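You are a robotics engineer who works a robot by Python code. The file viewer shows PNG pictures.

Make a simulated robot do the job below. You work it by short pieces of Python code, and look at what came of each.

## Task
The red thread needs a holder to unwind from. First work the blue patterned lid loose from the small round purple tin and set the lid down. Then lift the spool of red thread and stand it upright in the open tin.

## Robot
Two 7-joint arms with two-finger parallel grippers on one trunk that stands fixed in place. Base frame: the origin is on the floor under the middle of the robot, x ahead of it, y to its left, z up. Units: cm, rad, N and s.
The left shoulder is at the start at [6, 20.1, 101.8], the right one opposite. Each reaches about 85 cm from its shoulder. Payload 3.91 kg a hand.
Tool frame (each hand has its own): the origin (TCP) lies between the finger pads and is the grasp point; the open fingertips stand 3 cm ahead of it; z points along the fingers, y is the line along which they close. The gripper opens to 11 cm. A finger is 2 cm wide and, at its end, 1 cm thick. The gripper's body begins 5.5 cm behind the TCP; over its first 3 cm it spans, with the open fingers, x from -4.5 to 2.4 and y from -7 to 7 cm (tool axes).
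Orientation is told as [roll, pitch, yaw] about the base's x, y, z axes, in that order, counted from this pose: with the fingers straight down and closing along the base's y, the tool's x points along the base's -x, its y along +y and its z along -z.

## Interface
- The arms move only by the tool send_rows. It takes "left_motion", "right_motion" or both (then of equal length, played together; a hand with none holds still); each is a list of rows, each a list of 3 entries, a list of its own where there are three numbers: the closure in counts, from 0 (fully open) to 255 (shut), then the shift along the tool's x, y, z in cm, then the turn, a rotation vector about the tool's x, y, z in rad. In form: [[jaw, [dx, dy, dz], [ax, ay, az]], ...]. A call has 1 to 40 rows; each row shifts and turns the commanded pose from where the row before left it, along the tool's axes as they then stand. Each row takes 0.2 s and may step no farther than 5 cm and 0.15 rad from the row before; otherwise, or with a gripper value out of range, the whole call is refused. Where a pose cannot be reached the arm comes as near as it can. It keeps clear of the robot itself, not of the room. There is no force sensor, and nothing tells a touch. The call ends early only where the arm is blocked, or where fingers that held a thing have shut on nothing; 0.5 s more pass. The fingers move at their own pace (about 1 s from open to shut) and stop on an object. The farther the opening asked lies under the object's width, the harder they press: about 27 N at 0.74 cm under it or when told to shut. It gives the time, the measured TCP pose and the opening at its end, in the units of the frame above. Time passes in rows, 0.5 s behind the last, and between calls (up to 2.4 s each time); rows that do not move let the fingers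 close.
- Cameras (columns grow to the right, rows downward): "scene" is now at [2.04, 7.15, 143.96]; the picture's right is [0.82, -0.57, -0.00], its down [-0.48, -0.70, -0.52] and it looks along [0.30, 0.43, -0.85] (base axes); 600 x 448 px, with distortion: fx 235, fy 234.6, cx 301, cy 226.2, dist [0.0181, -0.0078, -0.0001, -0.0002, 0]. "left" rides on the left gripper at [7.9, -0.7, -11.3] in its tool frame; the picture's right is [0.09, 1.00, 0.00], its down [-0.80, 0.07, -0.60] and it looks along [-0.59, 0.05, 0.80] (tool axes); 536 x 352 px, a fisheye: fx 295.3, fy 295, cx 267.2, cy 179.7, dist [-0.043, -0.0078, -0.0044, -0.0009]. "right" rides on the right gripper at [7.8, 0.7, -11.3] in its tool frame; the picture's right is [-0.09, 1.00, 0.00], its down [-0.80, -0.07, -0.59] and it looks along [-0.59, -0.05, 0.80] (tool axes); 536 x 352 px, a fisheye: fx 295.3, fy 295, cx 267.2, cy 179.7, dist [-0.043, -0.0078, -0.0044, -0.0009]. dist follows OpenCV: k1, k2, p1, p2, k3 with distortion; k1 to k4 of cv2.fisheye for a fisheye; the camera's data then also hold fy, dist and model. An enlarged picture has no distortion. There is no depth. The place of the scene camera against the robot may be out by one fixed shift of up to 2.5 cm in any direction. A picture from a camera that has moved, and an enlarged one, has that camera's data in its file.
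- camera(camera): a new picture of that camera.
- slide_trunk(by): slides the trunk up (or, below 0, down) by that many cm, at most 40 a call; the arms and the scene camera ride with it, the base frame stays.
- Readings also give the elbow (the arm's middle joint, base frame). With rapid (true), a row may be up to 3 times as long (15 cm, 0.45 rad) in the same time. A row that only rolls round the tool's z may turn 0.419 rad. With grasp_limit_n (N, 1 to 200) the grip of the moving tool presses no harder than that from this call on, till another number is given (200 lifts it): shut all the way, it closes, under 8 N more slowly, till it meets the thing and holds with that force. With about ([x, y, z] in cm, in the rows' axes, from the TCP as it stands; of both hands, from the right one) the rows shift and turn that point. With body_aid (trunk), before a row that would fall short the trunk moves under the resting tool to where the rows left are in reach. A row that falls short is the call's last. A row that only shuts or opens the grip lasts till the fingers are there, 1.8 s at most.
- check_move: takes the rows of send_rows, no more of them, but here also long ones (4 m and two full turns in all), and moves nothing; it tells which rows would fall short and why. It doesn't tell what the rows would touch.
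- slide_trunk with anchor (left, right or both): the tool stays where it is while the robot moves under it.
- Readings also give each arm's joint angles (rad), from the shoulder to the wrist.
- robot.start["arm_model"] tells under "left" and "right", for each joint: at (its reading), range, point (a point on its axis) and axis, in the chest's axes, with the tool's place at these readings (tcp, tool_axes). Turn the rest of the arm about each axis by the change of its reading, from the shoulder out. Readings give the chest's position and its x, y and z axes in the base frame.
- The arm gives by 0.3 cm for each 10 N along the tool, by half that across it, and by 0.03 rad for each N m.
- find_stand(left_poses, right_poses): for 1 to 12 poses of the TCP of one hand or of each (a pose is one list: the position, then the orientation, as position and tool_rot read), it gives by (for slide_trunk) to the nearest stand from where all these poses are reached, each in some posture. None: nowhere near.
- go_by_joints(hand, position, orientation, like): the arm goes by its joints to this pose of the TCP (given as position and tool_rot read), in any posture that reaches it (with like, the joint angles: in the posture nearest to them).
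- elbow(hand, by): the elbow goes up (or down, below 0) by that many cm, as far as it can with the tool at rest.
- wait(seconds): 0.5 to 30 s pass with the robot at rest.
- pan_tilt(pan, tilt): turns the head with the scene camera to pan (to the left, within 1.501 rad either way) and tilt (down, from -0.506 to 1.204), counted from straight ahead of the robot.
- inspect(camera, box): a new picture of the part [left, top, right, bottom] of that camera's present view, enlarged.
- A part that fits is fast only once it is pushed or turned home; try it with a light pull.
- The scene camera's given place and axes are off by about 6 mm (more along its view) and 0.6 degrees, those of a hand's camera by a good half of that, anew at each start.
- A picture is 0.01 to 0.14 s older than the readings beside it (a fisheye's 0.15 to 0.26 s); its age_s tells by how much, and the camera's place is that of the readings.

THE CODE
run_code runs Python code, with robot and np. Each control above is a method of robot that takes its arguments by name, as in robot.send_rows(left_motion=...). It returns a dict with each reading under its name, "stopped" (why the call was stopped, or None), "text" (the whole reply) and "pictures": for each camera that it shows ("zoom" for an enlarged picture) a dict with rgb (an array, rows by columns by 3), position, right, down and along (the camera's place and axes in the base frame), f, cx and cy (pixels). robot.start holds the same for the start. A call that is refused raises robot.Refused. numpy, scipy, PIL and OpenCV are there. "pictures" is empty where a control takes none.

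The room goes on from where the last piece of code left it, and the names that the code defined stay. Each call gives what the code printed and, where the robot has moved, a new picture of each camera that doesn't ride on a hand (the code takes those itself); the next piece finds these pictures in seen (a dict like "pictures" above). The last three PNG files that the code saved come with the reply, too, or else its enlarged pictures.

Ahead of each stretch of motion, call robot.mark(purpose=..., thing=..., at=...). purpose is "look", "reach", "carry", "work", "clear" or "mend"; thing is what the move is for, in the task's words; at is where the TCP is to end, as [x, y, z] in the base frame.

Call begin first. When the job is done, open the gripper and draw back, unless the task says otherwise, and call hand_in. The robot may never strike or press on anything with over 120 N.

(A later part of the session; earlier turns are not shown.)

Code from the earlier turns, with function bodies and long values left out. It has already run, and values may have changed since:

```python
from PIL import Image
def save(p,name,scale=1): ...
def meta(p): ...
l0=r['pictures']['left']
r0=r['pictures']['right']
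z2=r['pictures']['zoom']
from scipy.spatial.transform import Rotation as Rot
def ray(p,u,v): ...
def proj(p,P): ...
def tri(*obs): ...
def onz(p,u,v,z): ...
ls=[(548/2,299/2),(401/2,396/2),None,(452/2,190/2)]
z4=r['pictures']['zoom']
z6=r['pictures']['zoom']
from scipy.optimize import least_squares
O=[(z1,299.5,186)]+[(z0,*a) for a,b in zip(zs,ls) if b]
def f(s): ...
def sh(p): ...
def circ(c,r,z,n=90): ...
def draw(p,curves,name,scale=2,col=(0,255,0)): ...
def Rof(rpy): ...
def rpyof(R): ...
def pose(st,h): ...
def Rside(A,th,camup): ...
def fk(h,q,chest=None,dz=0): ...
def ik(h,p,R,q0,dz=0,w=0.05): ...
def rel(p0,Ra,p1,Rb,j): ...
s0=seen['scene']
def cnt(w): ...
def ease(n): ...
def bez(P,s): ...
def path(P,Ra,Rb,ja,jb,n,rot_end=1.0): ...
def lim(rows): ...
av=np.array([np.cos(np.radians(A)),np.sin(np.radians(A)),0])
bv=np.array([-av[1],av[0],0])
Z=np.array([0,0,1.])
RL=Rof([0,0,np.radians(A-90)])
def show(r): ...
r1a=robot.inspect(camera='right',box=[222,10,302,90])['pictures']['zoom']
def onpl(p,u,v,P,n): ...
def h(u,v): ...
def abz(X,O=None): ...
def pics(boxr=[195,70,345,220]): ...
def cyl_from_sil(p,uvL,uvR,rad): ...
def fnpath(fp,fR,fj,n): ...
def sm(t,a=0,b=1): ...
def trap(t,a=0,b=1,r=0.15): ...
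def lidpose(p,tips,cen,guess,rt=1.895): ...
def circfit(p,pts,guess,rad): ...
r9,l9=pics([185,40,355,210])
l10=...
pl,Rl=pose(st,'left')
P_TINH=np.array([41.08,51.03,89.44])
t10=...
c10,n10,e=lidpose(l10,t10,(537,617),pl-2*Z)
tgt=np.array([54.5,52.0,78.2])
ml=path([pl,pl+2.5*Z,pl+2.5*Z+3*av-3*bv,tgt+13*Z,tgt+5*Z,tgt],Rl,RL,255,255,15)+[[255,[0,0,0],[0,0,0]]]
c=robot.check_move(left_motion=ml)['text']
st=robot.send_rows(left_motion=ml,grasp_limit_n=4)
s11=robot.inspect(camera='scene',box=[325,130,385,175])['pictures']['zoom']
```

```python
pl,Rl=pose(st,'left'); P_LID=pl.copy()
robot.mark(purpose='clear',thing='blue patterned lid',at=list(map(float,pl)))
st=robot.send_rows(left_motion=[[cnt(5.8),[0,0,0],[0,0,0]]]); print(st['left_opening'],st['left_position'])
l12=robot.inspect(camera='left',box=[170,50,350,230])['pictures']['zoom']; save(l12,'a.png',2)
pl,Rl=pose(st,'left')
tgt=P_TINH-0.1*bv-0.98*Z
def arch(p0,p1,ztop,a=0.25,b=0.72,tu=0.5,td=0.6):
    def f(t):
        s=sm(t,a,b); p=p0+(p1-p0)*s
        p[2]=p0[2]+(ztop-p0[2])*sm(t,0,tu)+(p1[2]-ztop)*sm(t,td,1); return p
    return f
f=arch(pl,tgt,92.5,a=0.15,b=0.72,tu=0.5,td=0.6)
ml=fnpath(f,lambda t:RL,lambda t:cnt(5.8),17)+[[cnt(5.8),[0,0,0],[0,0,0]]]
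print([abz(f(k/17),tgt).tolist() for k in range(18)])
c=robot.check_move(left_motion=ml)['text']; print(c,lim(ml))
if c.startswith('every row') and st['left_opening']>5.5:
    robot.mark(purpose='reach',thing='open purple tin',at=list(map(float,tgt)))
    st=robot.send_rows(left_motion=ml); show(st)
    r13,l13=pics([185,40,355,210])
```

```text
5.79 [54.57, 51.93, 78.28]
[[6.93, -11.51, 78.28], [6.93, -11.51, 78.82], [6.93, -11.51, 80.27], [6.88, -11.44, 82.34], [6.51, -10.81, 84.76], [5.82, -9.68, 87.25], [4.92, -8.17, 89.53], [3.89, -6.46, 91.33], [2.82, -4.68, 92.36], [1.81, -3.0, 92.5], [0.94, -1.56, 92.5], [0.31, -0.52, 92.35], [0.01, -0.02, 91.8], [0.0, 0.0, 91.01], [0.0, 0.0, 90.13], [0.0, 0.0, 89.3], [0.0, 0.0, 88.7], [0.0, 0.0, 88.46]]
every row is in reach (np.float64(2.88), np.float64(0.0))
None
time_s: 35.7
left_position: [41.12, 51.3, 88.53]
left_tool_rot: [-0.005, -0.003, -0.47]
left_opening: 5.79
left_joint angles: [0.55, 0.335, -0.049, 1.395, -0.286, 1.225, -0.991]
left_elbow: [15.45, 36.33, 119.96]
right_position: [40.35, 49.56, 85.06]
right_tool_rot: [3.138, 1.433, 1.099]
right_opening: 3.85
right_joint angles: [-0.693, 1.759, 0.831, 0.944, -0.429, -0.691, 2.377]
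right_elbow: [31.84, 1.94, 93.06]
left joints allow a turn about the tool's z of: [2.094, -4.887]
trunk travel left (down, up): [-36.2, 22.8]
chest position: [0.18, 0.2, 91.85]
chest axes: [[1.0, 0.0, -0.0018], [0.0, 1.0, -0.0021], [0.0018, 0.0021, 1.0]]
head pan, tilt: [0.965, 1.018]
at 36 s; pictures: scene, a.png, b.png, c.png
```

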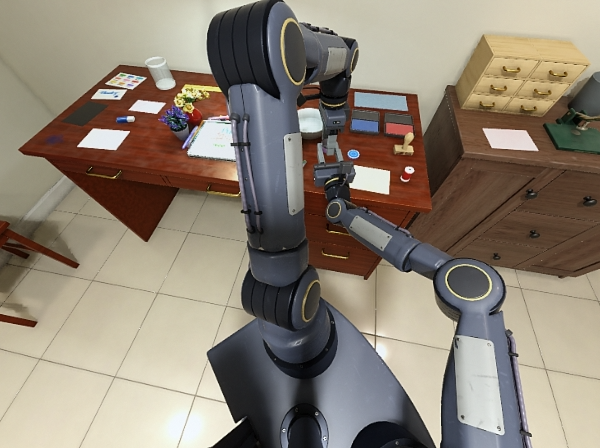

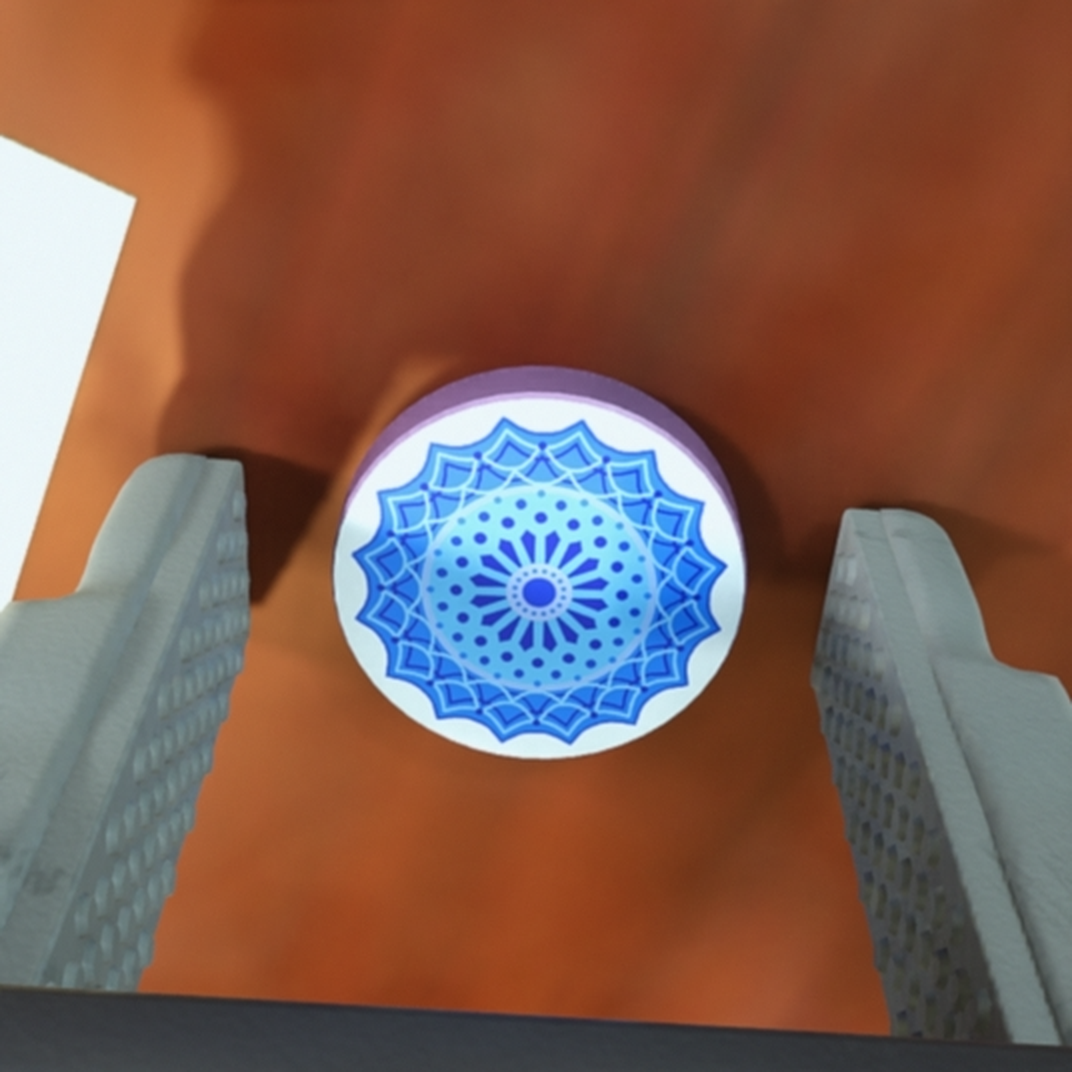

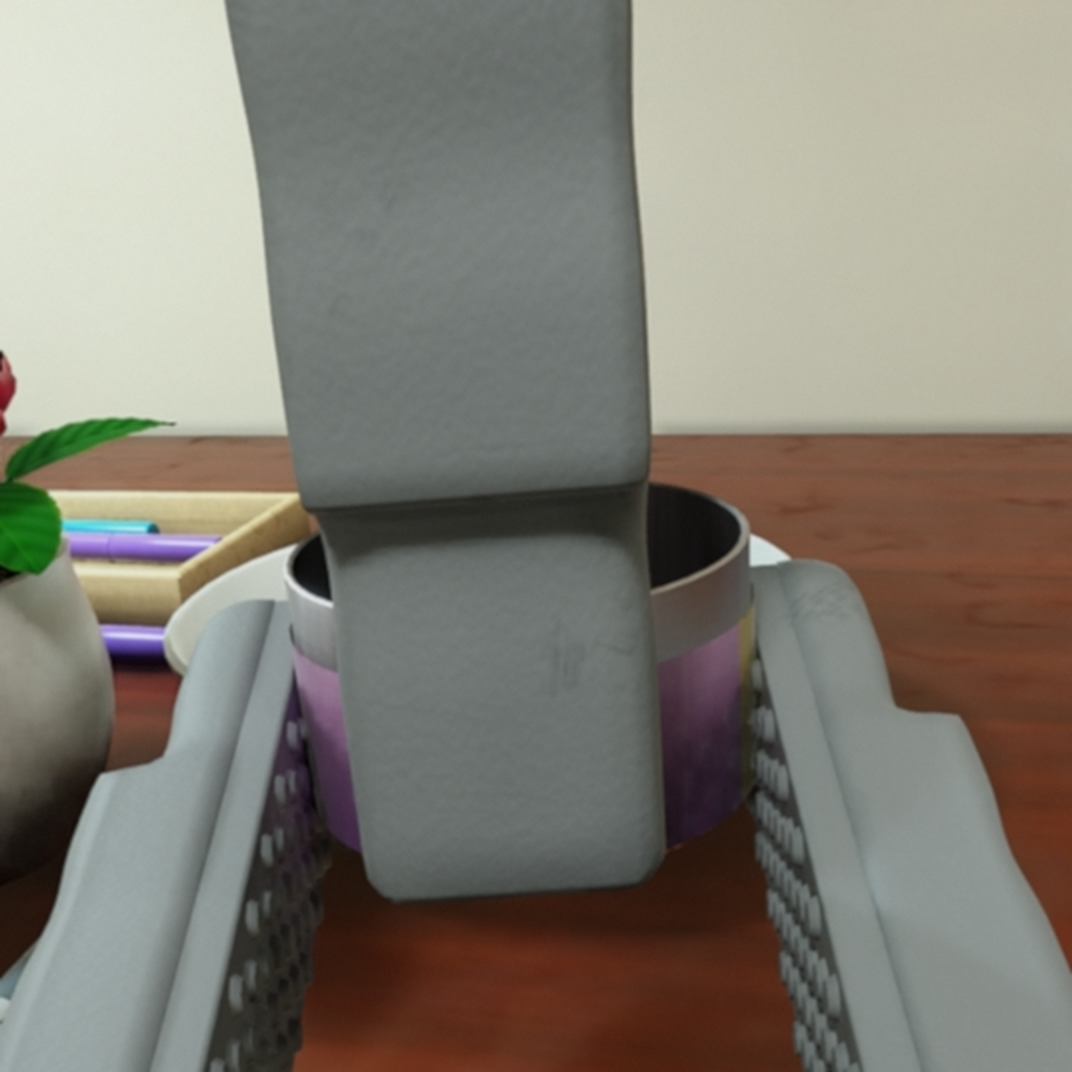

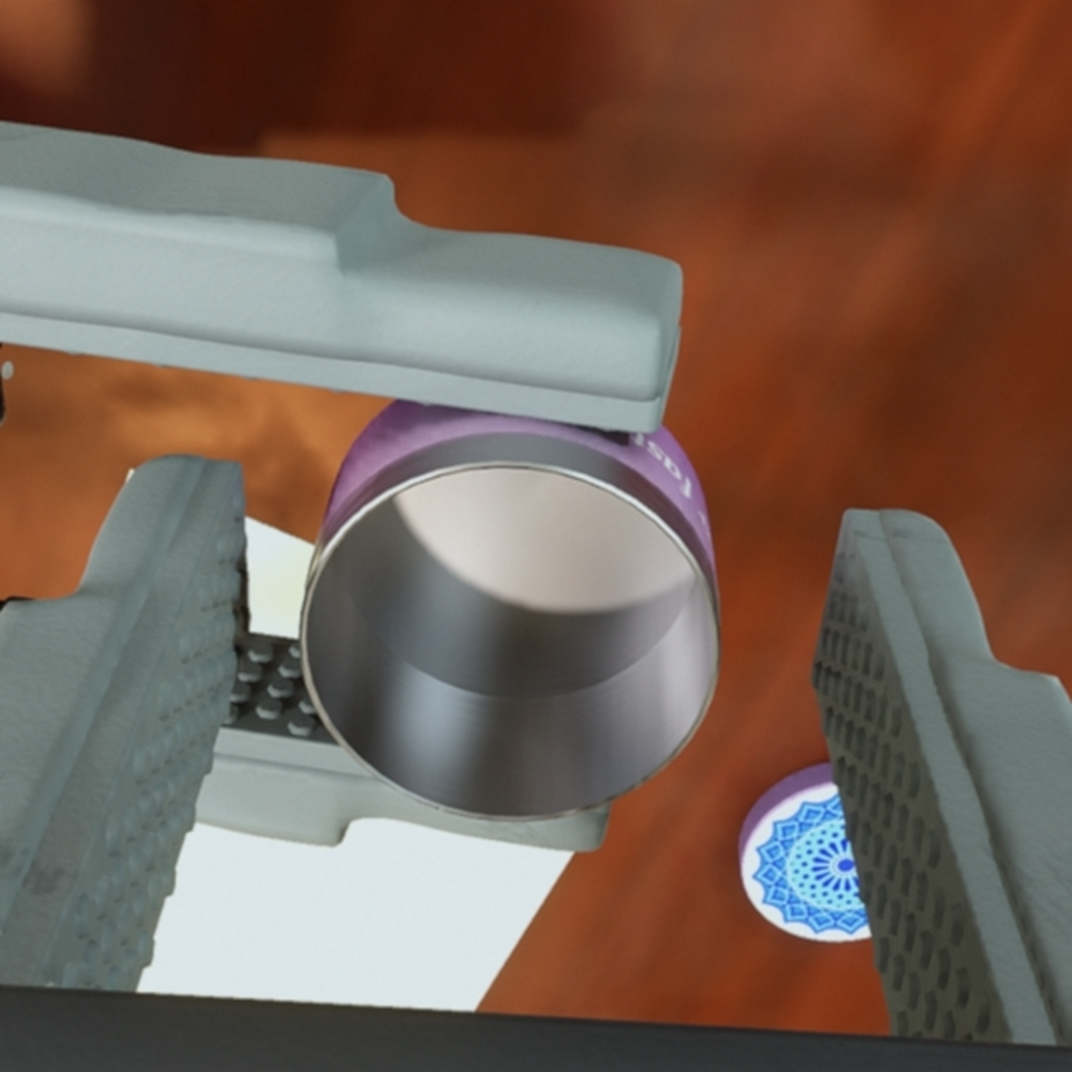

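```python
pl,Rl=pose(st,'left')
rim=[(301,640),(322,556),(400,487),(510,461),(620,485),(695,555),(721,645),(690,740),(610,803),(515,822),(410,797),(330,730)]
cr,nr,e=circfit(l13,rim,pl-1*Z,1.98); q=Rl.T@(cr-pl); print(q.round(2),(Rl.T@nr).round(3),e)
def azim(p,uv,c,rad=2.02):
    o,d=ray(p,*h(*uv)); o2=o[:2]-c[:2]; d2=d[:2]
    a=d2@d2;b=2*o2@d2;cc=o2@o2-rad*rad; t=(-b-np.sqrt(b*b-4*a*cc))/(2*a); x=o2+t*d2
    return np.degrees(np.arctan2(x[1],x[0]))
c0,_=cyl_from_sil(r1a,h(223,402),h(819,347),2.02)
print('f at start',azim(r1a,(371,500),c0),'now',azim(l13,(687,488),cr),c0)
dy=float(q[1]+0.5); dx=float(np.clip(q[0]-0.15,-0.2,0.2))
print(dx,dy)
st=robot.send_rows(left_motion=[[cnt(5.1),[dx/2,dy/2,0],[0,0,0]],[cnt(4.7),[dx/2,dy/2,0],[0,0,0]],[255,[0,0,0],[0,0,0]]],grasp_limit_n=6); show(st)
r14,l14=pics([185,40,355,210])
```

```text
[ 0.09 -0.67  1.2 ] [ 0.007  0.012 -1.   ] 0.00942421481783189
f at start -89.00157224211874 now 102.83582349285534 [43.52387902 55.28988351]
-0.06248066416654968 -0.166222099292599
None
time_s: 38.0
left_position: [41.06, 51.04, 88.52]
left_tool_rot: [-0.006, -0.002, -0.467]
left_opening: 3.86
left_joint angles: [0.546, 0.333, -0.047, 1.4, -0.286, 1.227, -0.986]
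left_elbow: [15.32, 36.66, 119.96]
right_position: [40.43, 49.45, 85.07]
right_tool_rot: [3.143, 1.434, 1.099]
right_opening: 3.85
right_joint angles: [-0.695, 1.759, 0.831, 0.941, -0.428, -0.688, 2.377]
right_elbow: [31.84, 1.94, 93.06]
left joints allow a turn about the tool's z of: [2.094, -4.887]
trunk travel left (down, up): [-36.2, 22.8]
chest position: [0.18, 0.2, 91.85]
chest axes: [[1.0, 0.0, -0.0018], [0.0, 1.0, -0.0021], [0.0018, 0.0021, 1.0]]
head pan, tilt: [0.965, 1.018]
at 38 s; pictures: scene, b.png, c.png
```

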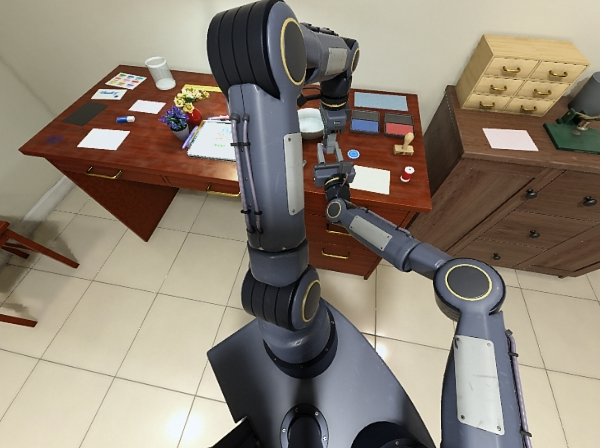

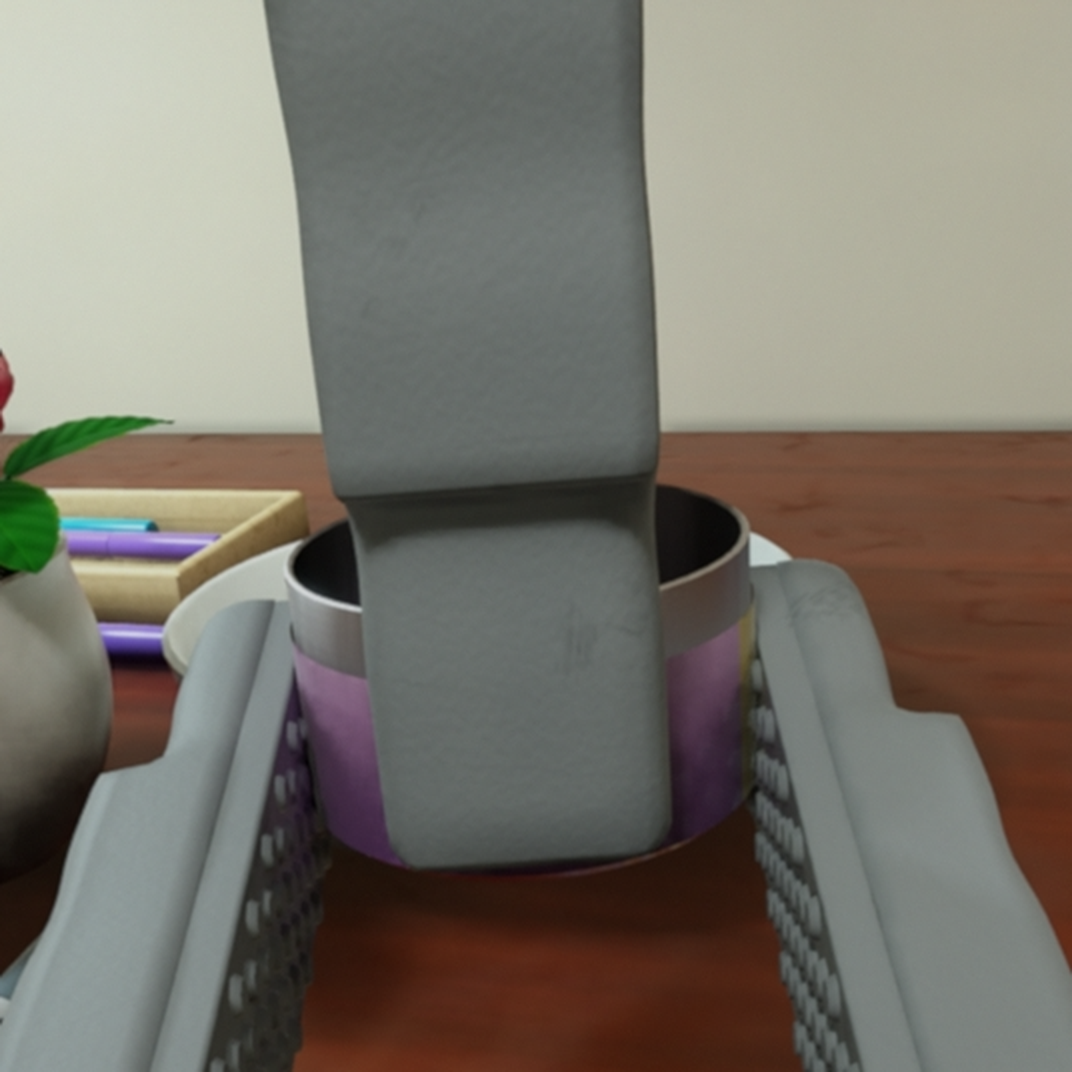

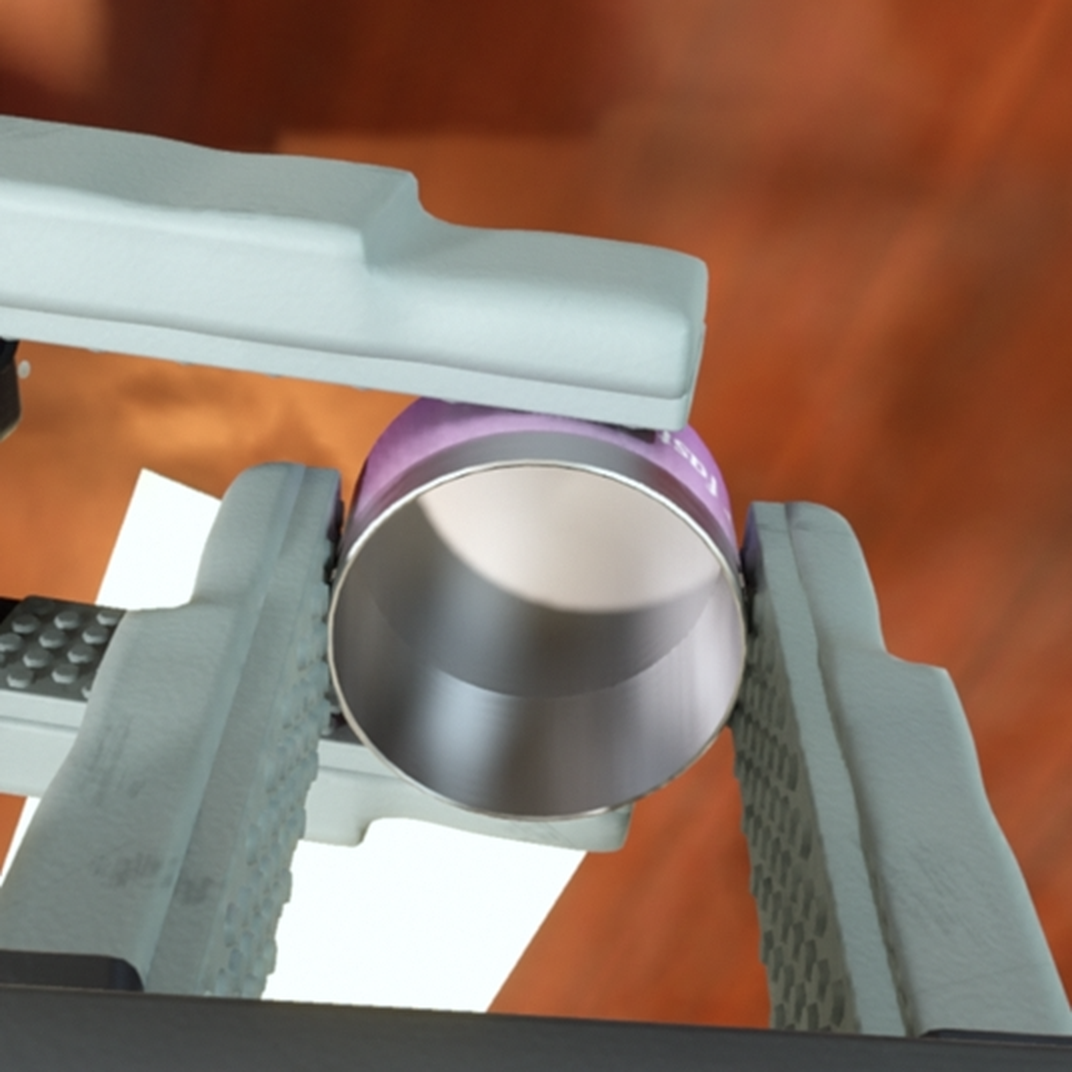

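```python
pl,Rl=pose(st,'left'); pr,Rr=pose(st,'right')
tr=pr-12*av
tgt=np.array([43.8,55.1,78.5]); YAW=np.radians(163)
N=25
def fl(t):
    p=pl+(tgt-pl)*sm(t,0,0.6); p[2]=pl[2]+(tgt[2]-pl[2])*sm(t,0.25,1); return p
ml=fnpath(fl,lambda t:Rot.from_rotvec(Z*YAW*trap(t,0.12,0.9,0.25)).as_matrix()@RL,lambda t:255,N)
print(lim(ml))
N=29
ml=fnpath(fl,lambda t:Rot.from_rotvec(Z*YAW*trap(t,0.12,0.92,0.15)).as_matrix()@RL,lambda t:255,N)+[[255,[0,0,0],[0,0,0]]]
mr=fnpath(lambda t:pr+(tr-pr)*sm(t,0,0.3),lambda t:Rr,lambda t:cnt(7)*(1-sm(t,0,0.2)),N)+[[0,[0,0,0],[0,0,0]]]
c=robot.check_move(left_motion=ml,right_motion=mr)['text']; print(c,lim(ml),lim(mr))
if c.startswith('every row') and lim(ml)[1]<0.15:
    robot.mark(purpose='clear',thing='open purple tin',at=list(map(float,tr)))
    st=robot.send_rows(right_motion=[[cnt(7),[0,0,0],[0,0,0]]]); print(st['left_opening'],st['right_opening'],st['stopped'])
    l15=robot.inspect(camera='left',box=[170,50,350,230])['pictures']['zoom']; save(l15,'a.png',2)
    if abs(st['left_opening']-3.86)<0.1 and st['right_opening']>6:
        robot.mark(purpose='carry',thing='open purple tin',at=list(map(float,tgt)))
        st=robot.send_rows(left_motion=ml,right_motion=mr); show(st)
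        r16,l16=pics([215,120,315,220])
```

```text
(np.float64(0.8), np.float64(0.195))
every row is in reach (np.float64(0.69), np.float64(0.144)) (np.float64(2.06), np.float64(0.0))
3.86 6.94 None
None
time_s: 44.9
left_position: [43.89, 55.03, 78.47]
left_tool_rot: [0.002, 0.002, 2.379]
left_opening: 3.87
left_joint angles: [0.339, 0.635, -0.557, 1.293, 0.082, 1.042, 1.585]
left_elbow: [25.03, 35.77, 114.95]
right_position: [34.71, 38.76, 85.13]
right_tool_rot: [3.142, 1.429, 1.103]
right_opening: 10.83
right_joint angles: [-0.475, 1.597, 0.791, 1.571, -0.36, -1.031, 2.229]
right_elbow: [36.24, -4.96, 96.29]
left joints allow a turn about the tool's z of: [5.061, -1.92]
right joints allow a turn about the tool's z of: [1.396, -4.014]
trunk travel left (down, up): [-36.2, 22.8]
chest position: [0.21, 0.22, 91.73]
chest axes: [[1.0, 0.0001, -0.0017], [-0.0001, 1.0, -0.0015], [0.0017, 0.0015, 1.0]]
head pan, tilt: [0.965, 1.018]
at 45 s; pictures: scene, a.png, b.png, c.png
```

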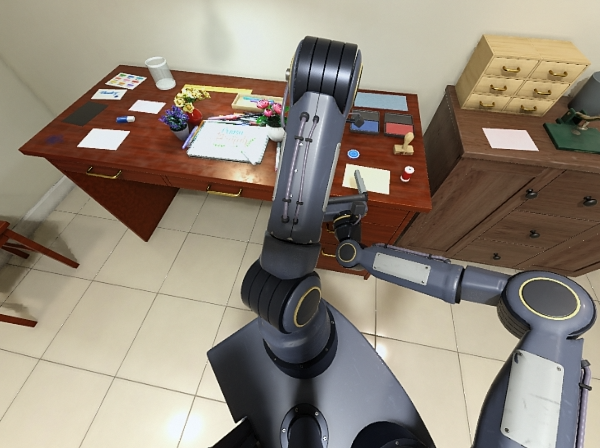

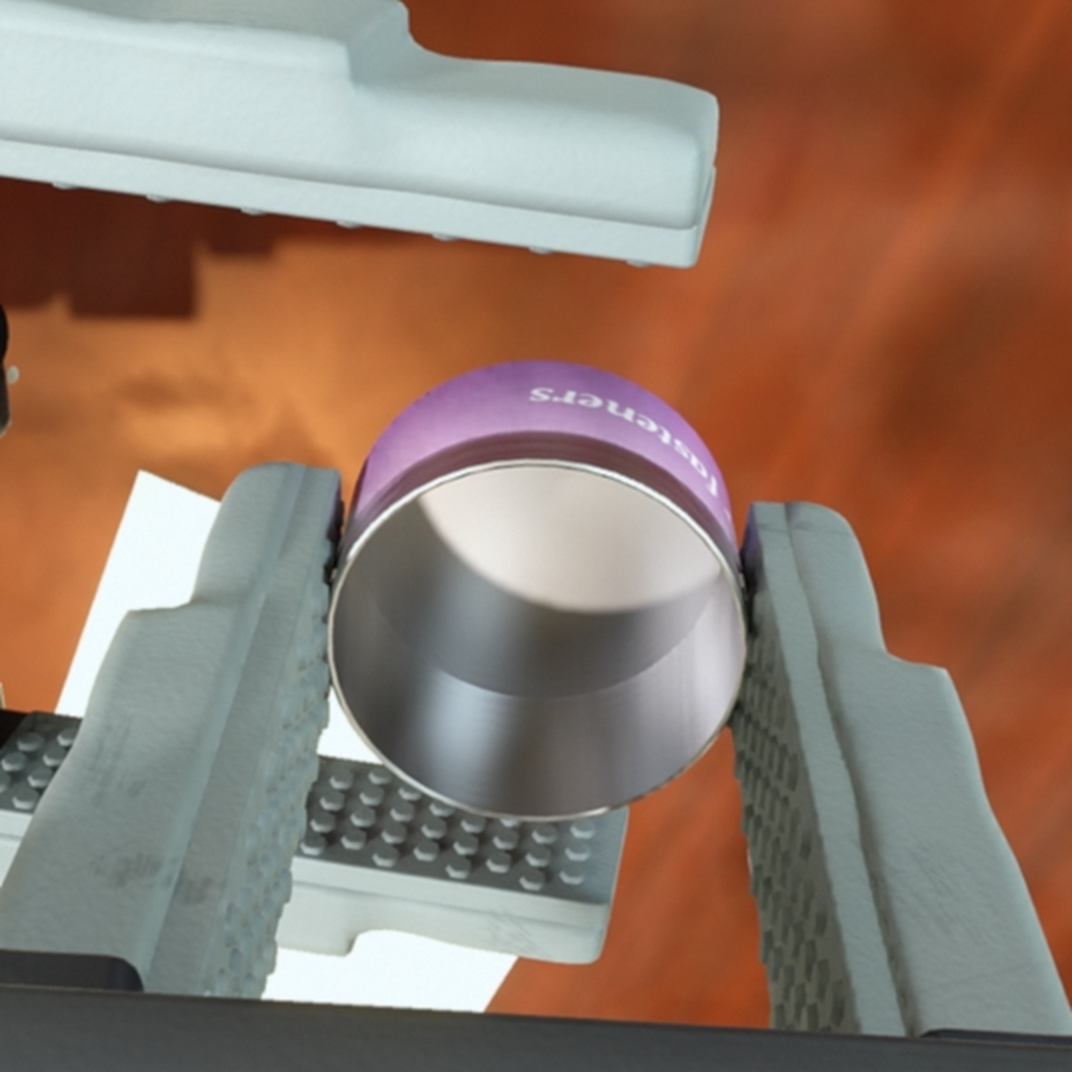

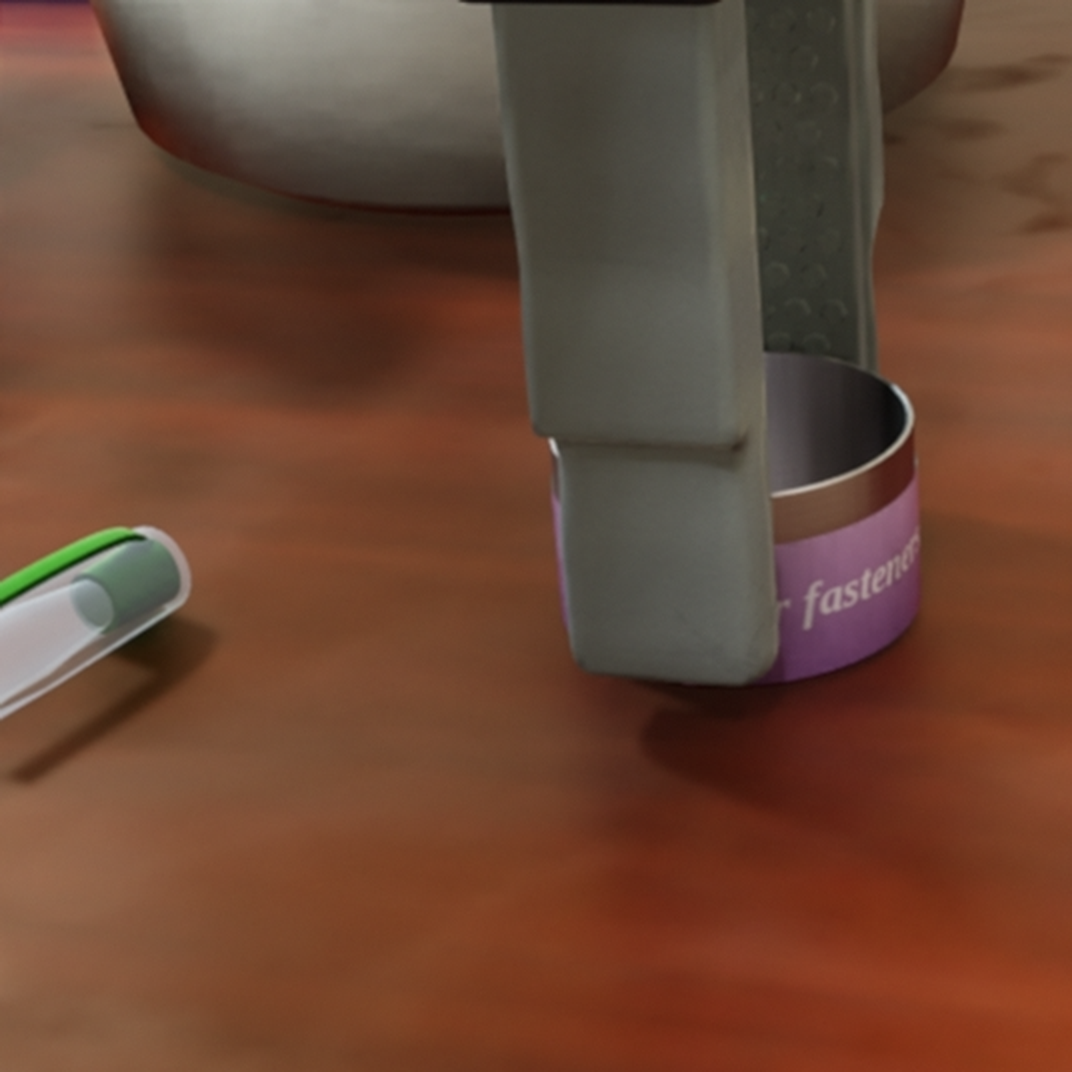

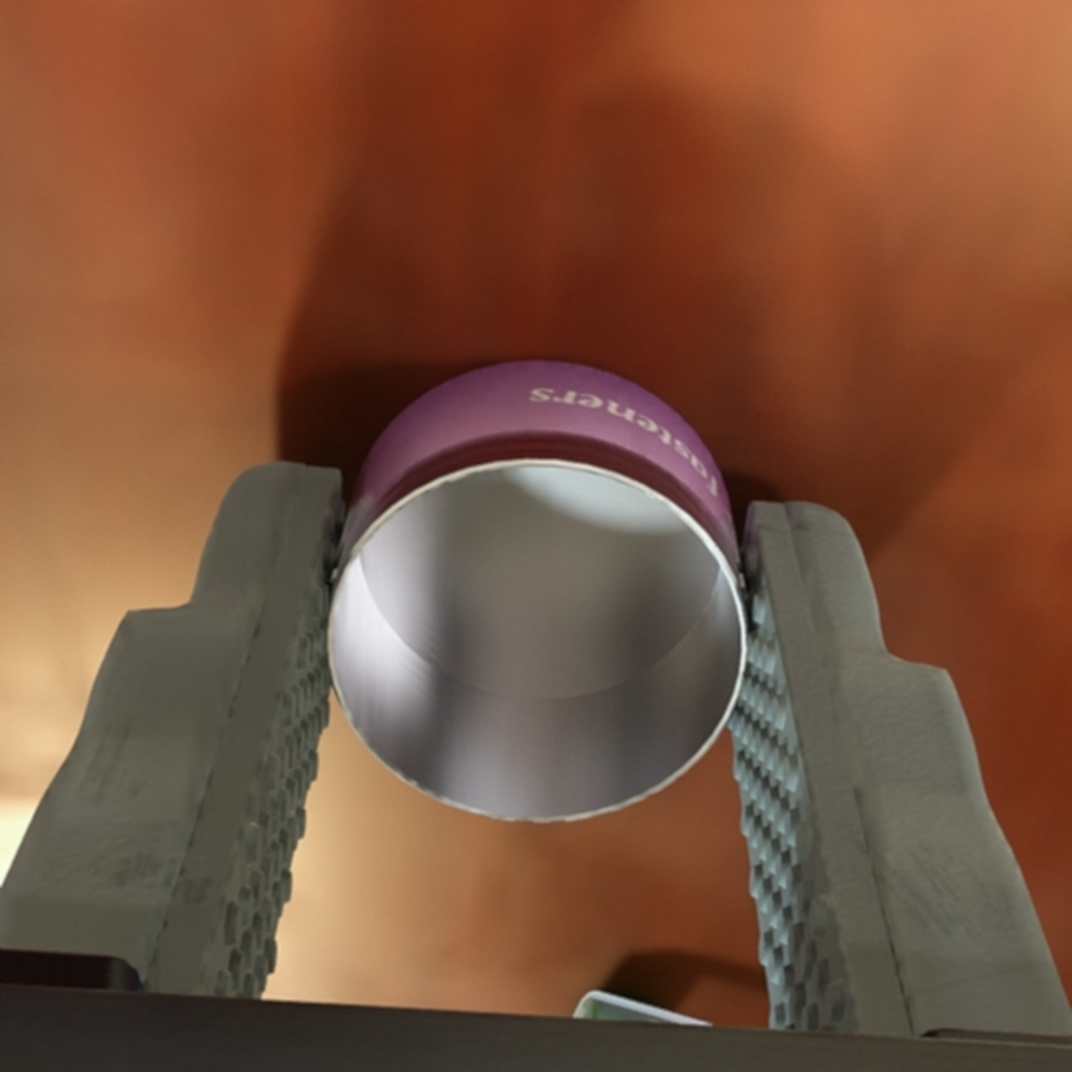

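```python
def fixL(p,R):
    q=dict(p); q['position']=np.array(p['position'])+R@np.array([-0.15,0.5,0]); return q
Rl0=pose(robot.start,'left')[1]
P=[np.array([43.88,55.25,77.4])]+[onz(fixL(l0,Rl0),*b,75) for b in ls if b]
print(P)
def f(s):
    out=[]
    for X,o in zip(P,O):
        c,d=ray(*o); out+=list(np.cross(X-c-s,d))
    return out+list(0.03*s)
s=least_squares(f,np.zeros(3)); SH=s.x; print(SH,np.round(s.fun,2))
top=[(257,162),(270,138),(305,125),(345,133),(372,155),(380,178),(368,204),(335,215),(295,207),(266,186)]
bot=[(205,275),(215,300),(240,317),(272,324),(300,318),(320,298)]
def circz(p,pts,z,hh=False):
    X=np.array([onz(p,*(h(*q) if hh else q),z) for q in pts])[:,:2]
    s=least_squares(lambda x:np.linalg.norm(X-x[:2],axis=1)-x[2],np.r_[X.mean(0),1.4]); return s.x.round(2)
print('bottom',circz(sh(z2),bot,75))
for z in (78.5,79,79.5): print(z,circz(sh(z2),top,z),onz(z4,277,319,z).round(2))
print('left cam bottom',circz(fixL(z6,Rl0),[(220,228),(238,201),(275,192),(315,202),(338,222),(345,245)],75))
sN=seen['scene']
print('cabinet corner',tri((sh(s0),447,174),(sh(sN),462,155)),'chest',tri((sh(s0),447,130),(sh(sN),461,107)))
a=robot.inspect(camera='scene',box=[380,90,500,200])['pictures']['zoom']; save(a,'a.png',2)
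l17=robot.camera(camera='left')['pictures']['left']; save(l17,'l1.png',2)
```

```text
[array([43.88, 55.25, 77.4 ]), array([49.82106962, 49.96094018, 75.        ]), array([59.96010489, 38.91536177, 75.        ]), array([42.04803147, 42.89000895, 75.        ])]
[-0.41859     0.98734129  0.04184763] [ 0.01  0.03  0.03 -0.02 -0.05 -0.04  0.01  0.01  0.01  0.    0.    0.
 -0.01  0.03  0.  ]
bottom [61.28 33.57  1.43]
78.5 [61.88 33.87  1.44] [62.04 34.84 78.5 ]
79 [61.42 33.67  1.43] [61.68 34.46 79.  ]
79.5 [60.96 33.48  1.42] [61.31 34.07 79.5 ]
left cam bottom [61.39 33.58  1.47]
cabinet corner (array([89.78, 30.72, 72.89]), [0.13, 0.13]) chest (array([101.04,  44.42,  80.61]), [0.02, 0.02])
at 45 s; pictures: a.png, l1.png
```

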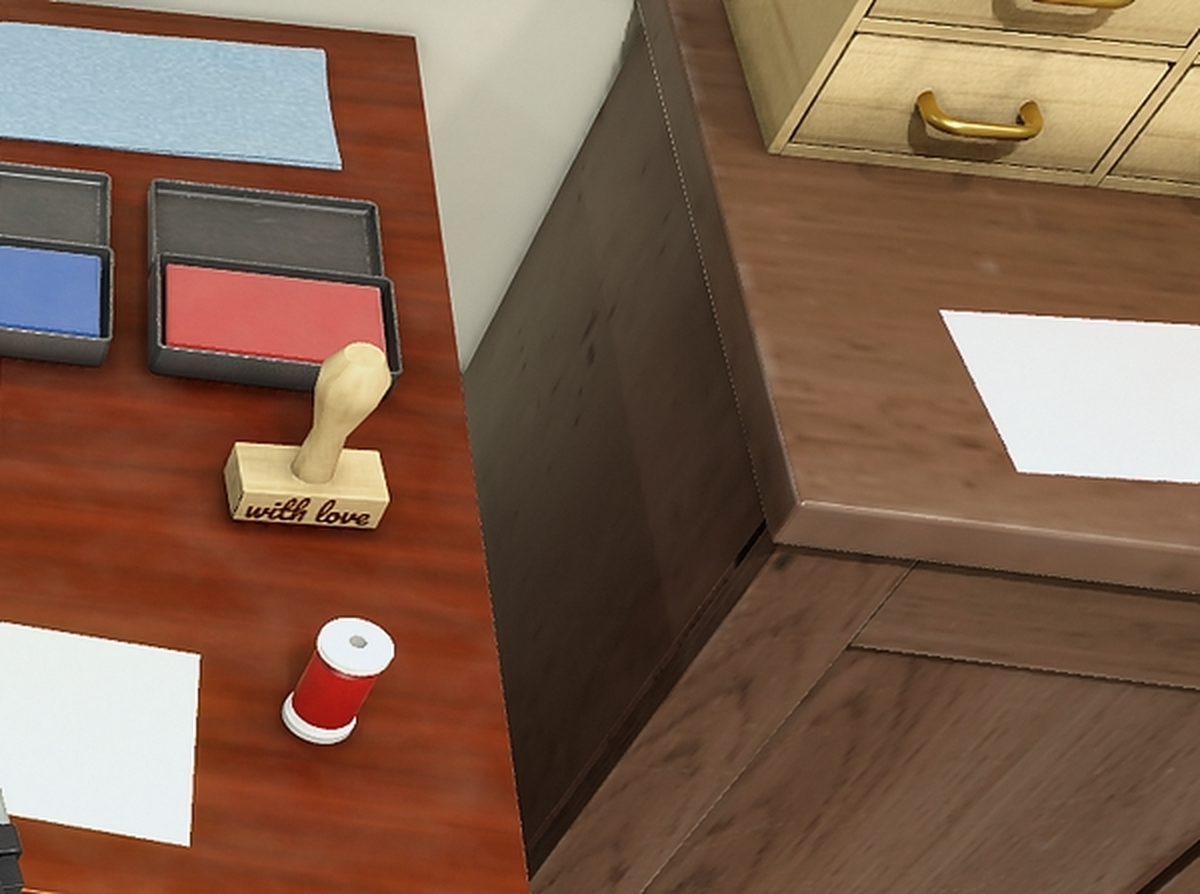

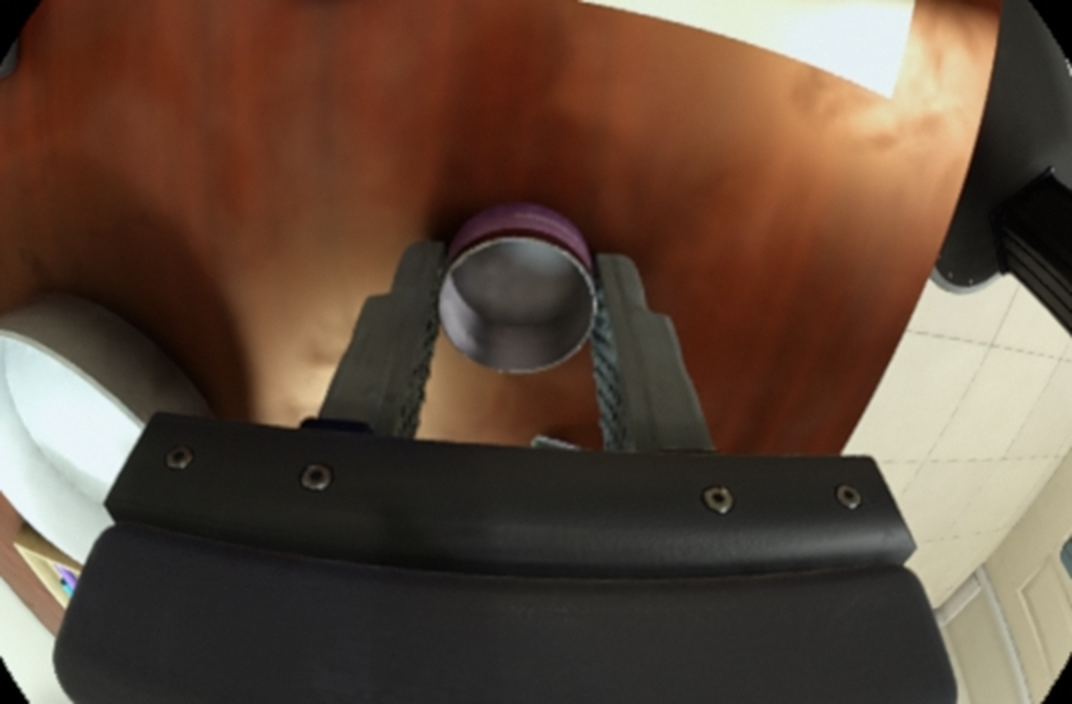

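```python
print('cabinet foot',onz(r0,665/2,217/2,0))
for z in (75,80,85,88,90,95): print(z,onz(sh(a),*h(804,503),z).round(1),onz(sh(a),*h(779,546),z).round(1),onz(sh(a),*h(779,154),z).round(1))
Image.fromarray(np.asarray(robot.start['pictures']['scene']['rgb']).astype(np.uint8)[110:200,410:500]).resize((900,900),Image.BICUBIC).save('b.png')
```

```text
cabinet foot [85.11207979 30.68252347  0.        ]
75 [89.1 30.2 75. ] [85.8 29.1 75. ] [110.9  47.2  75. ]
80 [81.7 28.3 80. ] [78.7 27.4 80. ] [101.6  43.9  80. ]
85 [74.2 26.5 85. ] [71.5 25.6 85. ] [92.3 40.6 85. ]
88 [69.8 25.3 88. ] [67.2 24.5 88. ] [86.8 38.6 88. ]
90 [66.8 24.6 90. ] [64.4 23.8 90. ] [83.1 37.3 90. ]
95 [59.4 22.7 95. ] [57.2 22.  95. ] [73.8 34.  95. ]
at 45 s; pictures: b.png
```

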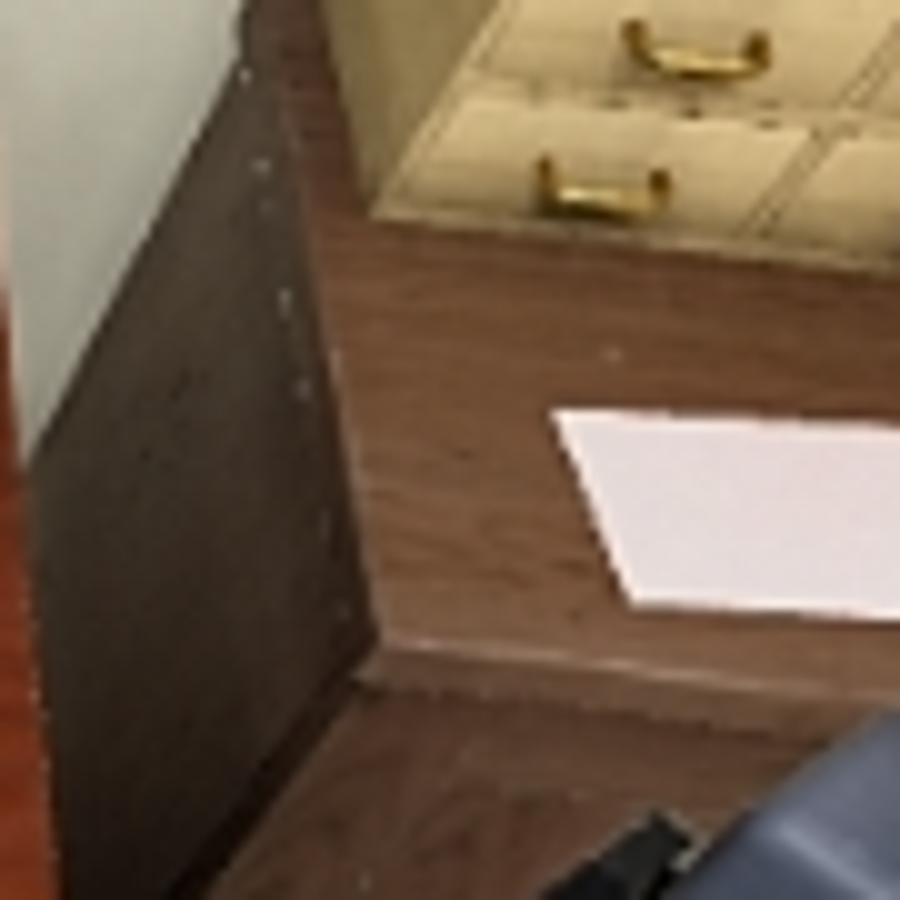

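```python
pl,Rl=pose(st,'left')
robot.mark(purpose='clear',thing='open purple tin',at=list(map(float,pl)))
st=robot.send_rows(left_motion=[[cnt(5.6),[0,0,0],[0,0,0]]]); print(st['left_opening'],st['left_position'])
l18=robot.inspect(camera='left',box=[170,50,350,230])['pictures']['zoom']; st18=st
pl,Rl=pose(st,'left'); P_TIN=pl.copy(); RS=Rl.copy()
tgt=np.array([61.33,33.58,84.3])
f=arch(pl,tgt,85.5,a=0.2,b=0.95,tu=0.4,td=0.65)
ml=fnpath(f,lambda t:Rl,lambda t:cnt(5.6),16)+[[cnt(5.6),[0,0,0],[0,0,0]]]
c=robot.check_move(left_motion=ml)['text']; print(c,lim(ml))
if c.startswith('every row') and st['left_opening']>5.3:
    robot.mark(purpose='reach',thing='spool of red thread',at=list(map(float,tgt)))
    st=robot.send_rows(left_motion=ml); show(st)
    r19,l19=pics([215,120,315,220])
    s19=robot.inspect(camera='scene',box=[385,140,445,190])['pictures']['zoom']; save(s19,'a.png',2)
```

```text
5.58 [44.0, 54.92, 78.42]
every row is in reach (np.float64(3.42), np.float64(0.0))
None
time_s: 49.5
left_position: [61.09, 33.57, 84.43]
left_tool_rot: [0.008, 0.002, 2.379]
left_opening: 5.58
left_joint angles: [-0.086, 0.871, -0.529, 0.935, 0.065, 1.316, 2.11]
left_elbow: [31.87, 25.53, 112.89]
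right_position: [34.73, 38.78, 85.11]
right_tool_rot: [-3.14, 1.429, 1.102]
right_opening: 10.83
right_joint angles: [-0.475, 1.597, 0.791, 1.569, -0.358, -1.031, 2.229]
right_elbow: [36.05, -5.49, 96.11]
left joints allow a turn about the tool's z of: [5.411, -1.047]
trunk travel left (down, up): [-36.2, 22.8]
chest position: [0.19, 0.15, 91.7]
chest axes: [[1.0, 0.0, -0.0025], [0.0, 1.0, -0.0013], [0.0025, 0.0013, 1.0]]
head pan, tilt: [0.965, 1.018]
at 49 s; pictures: scene, b.png, c.png, a.png
```

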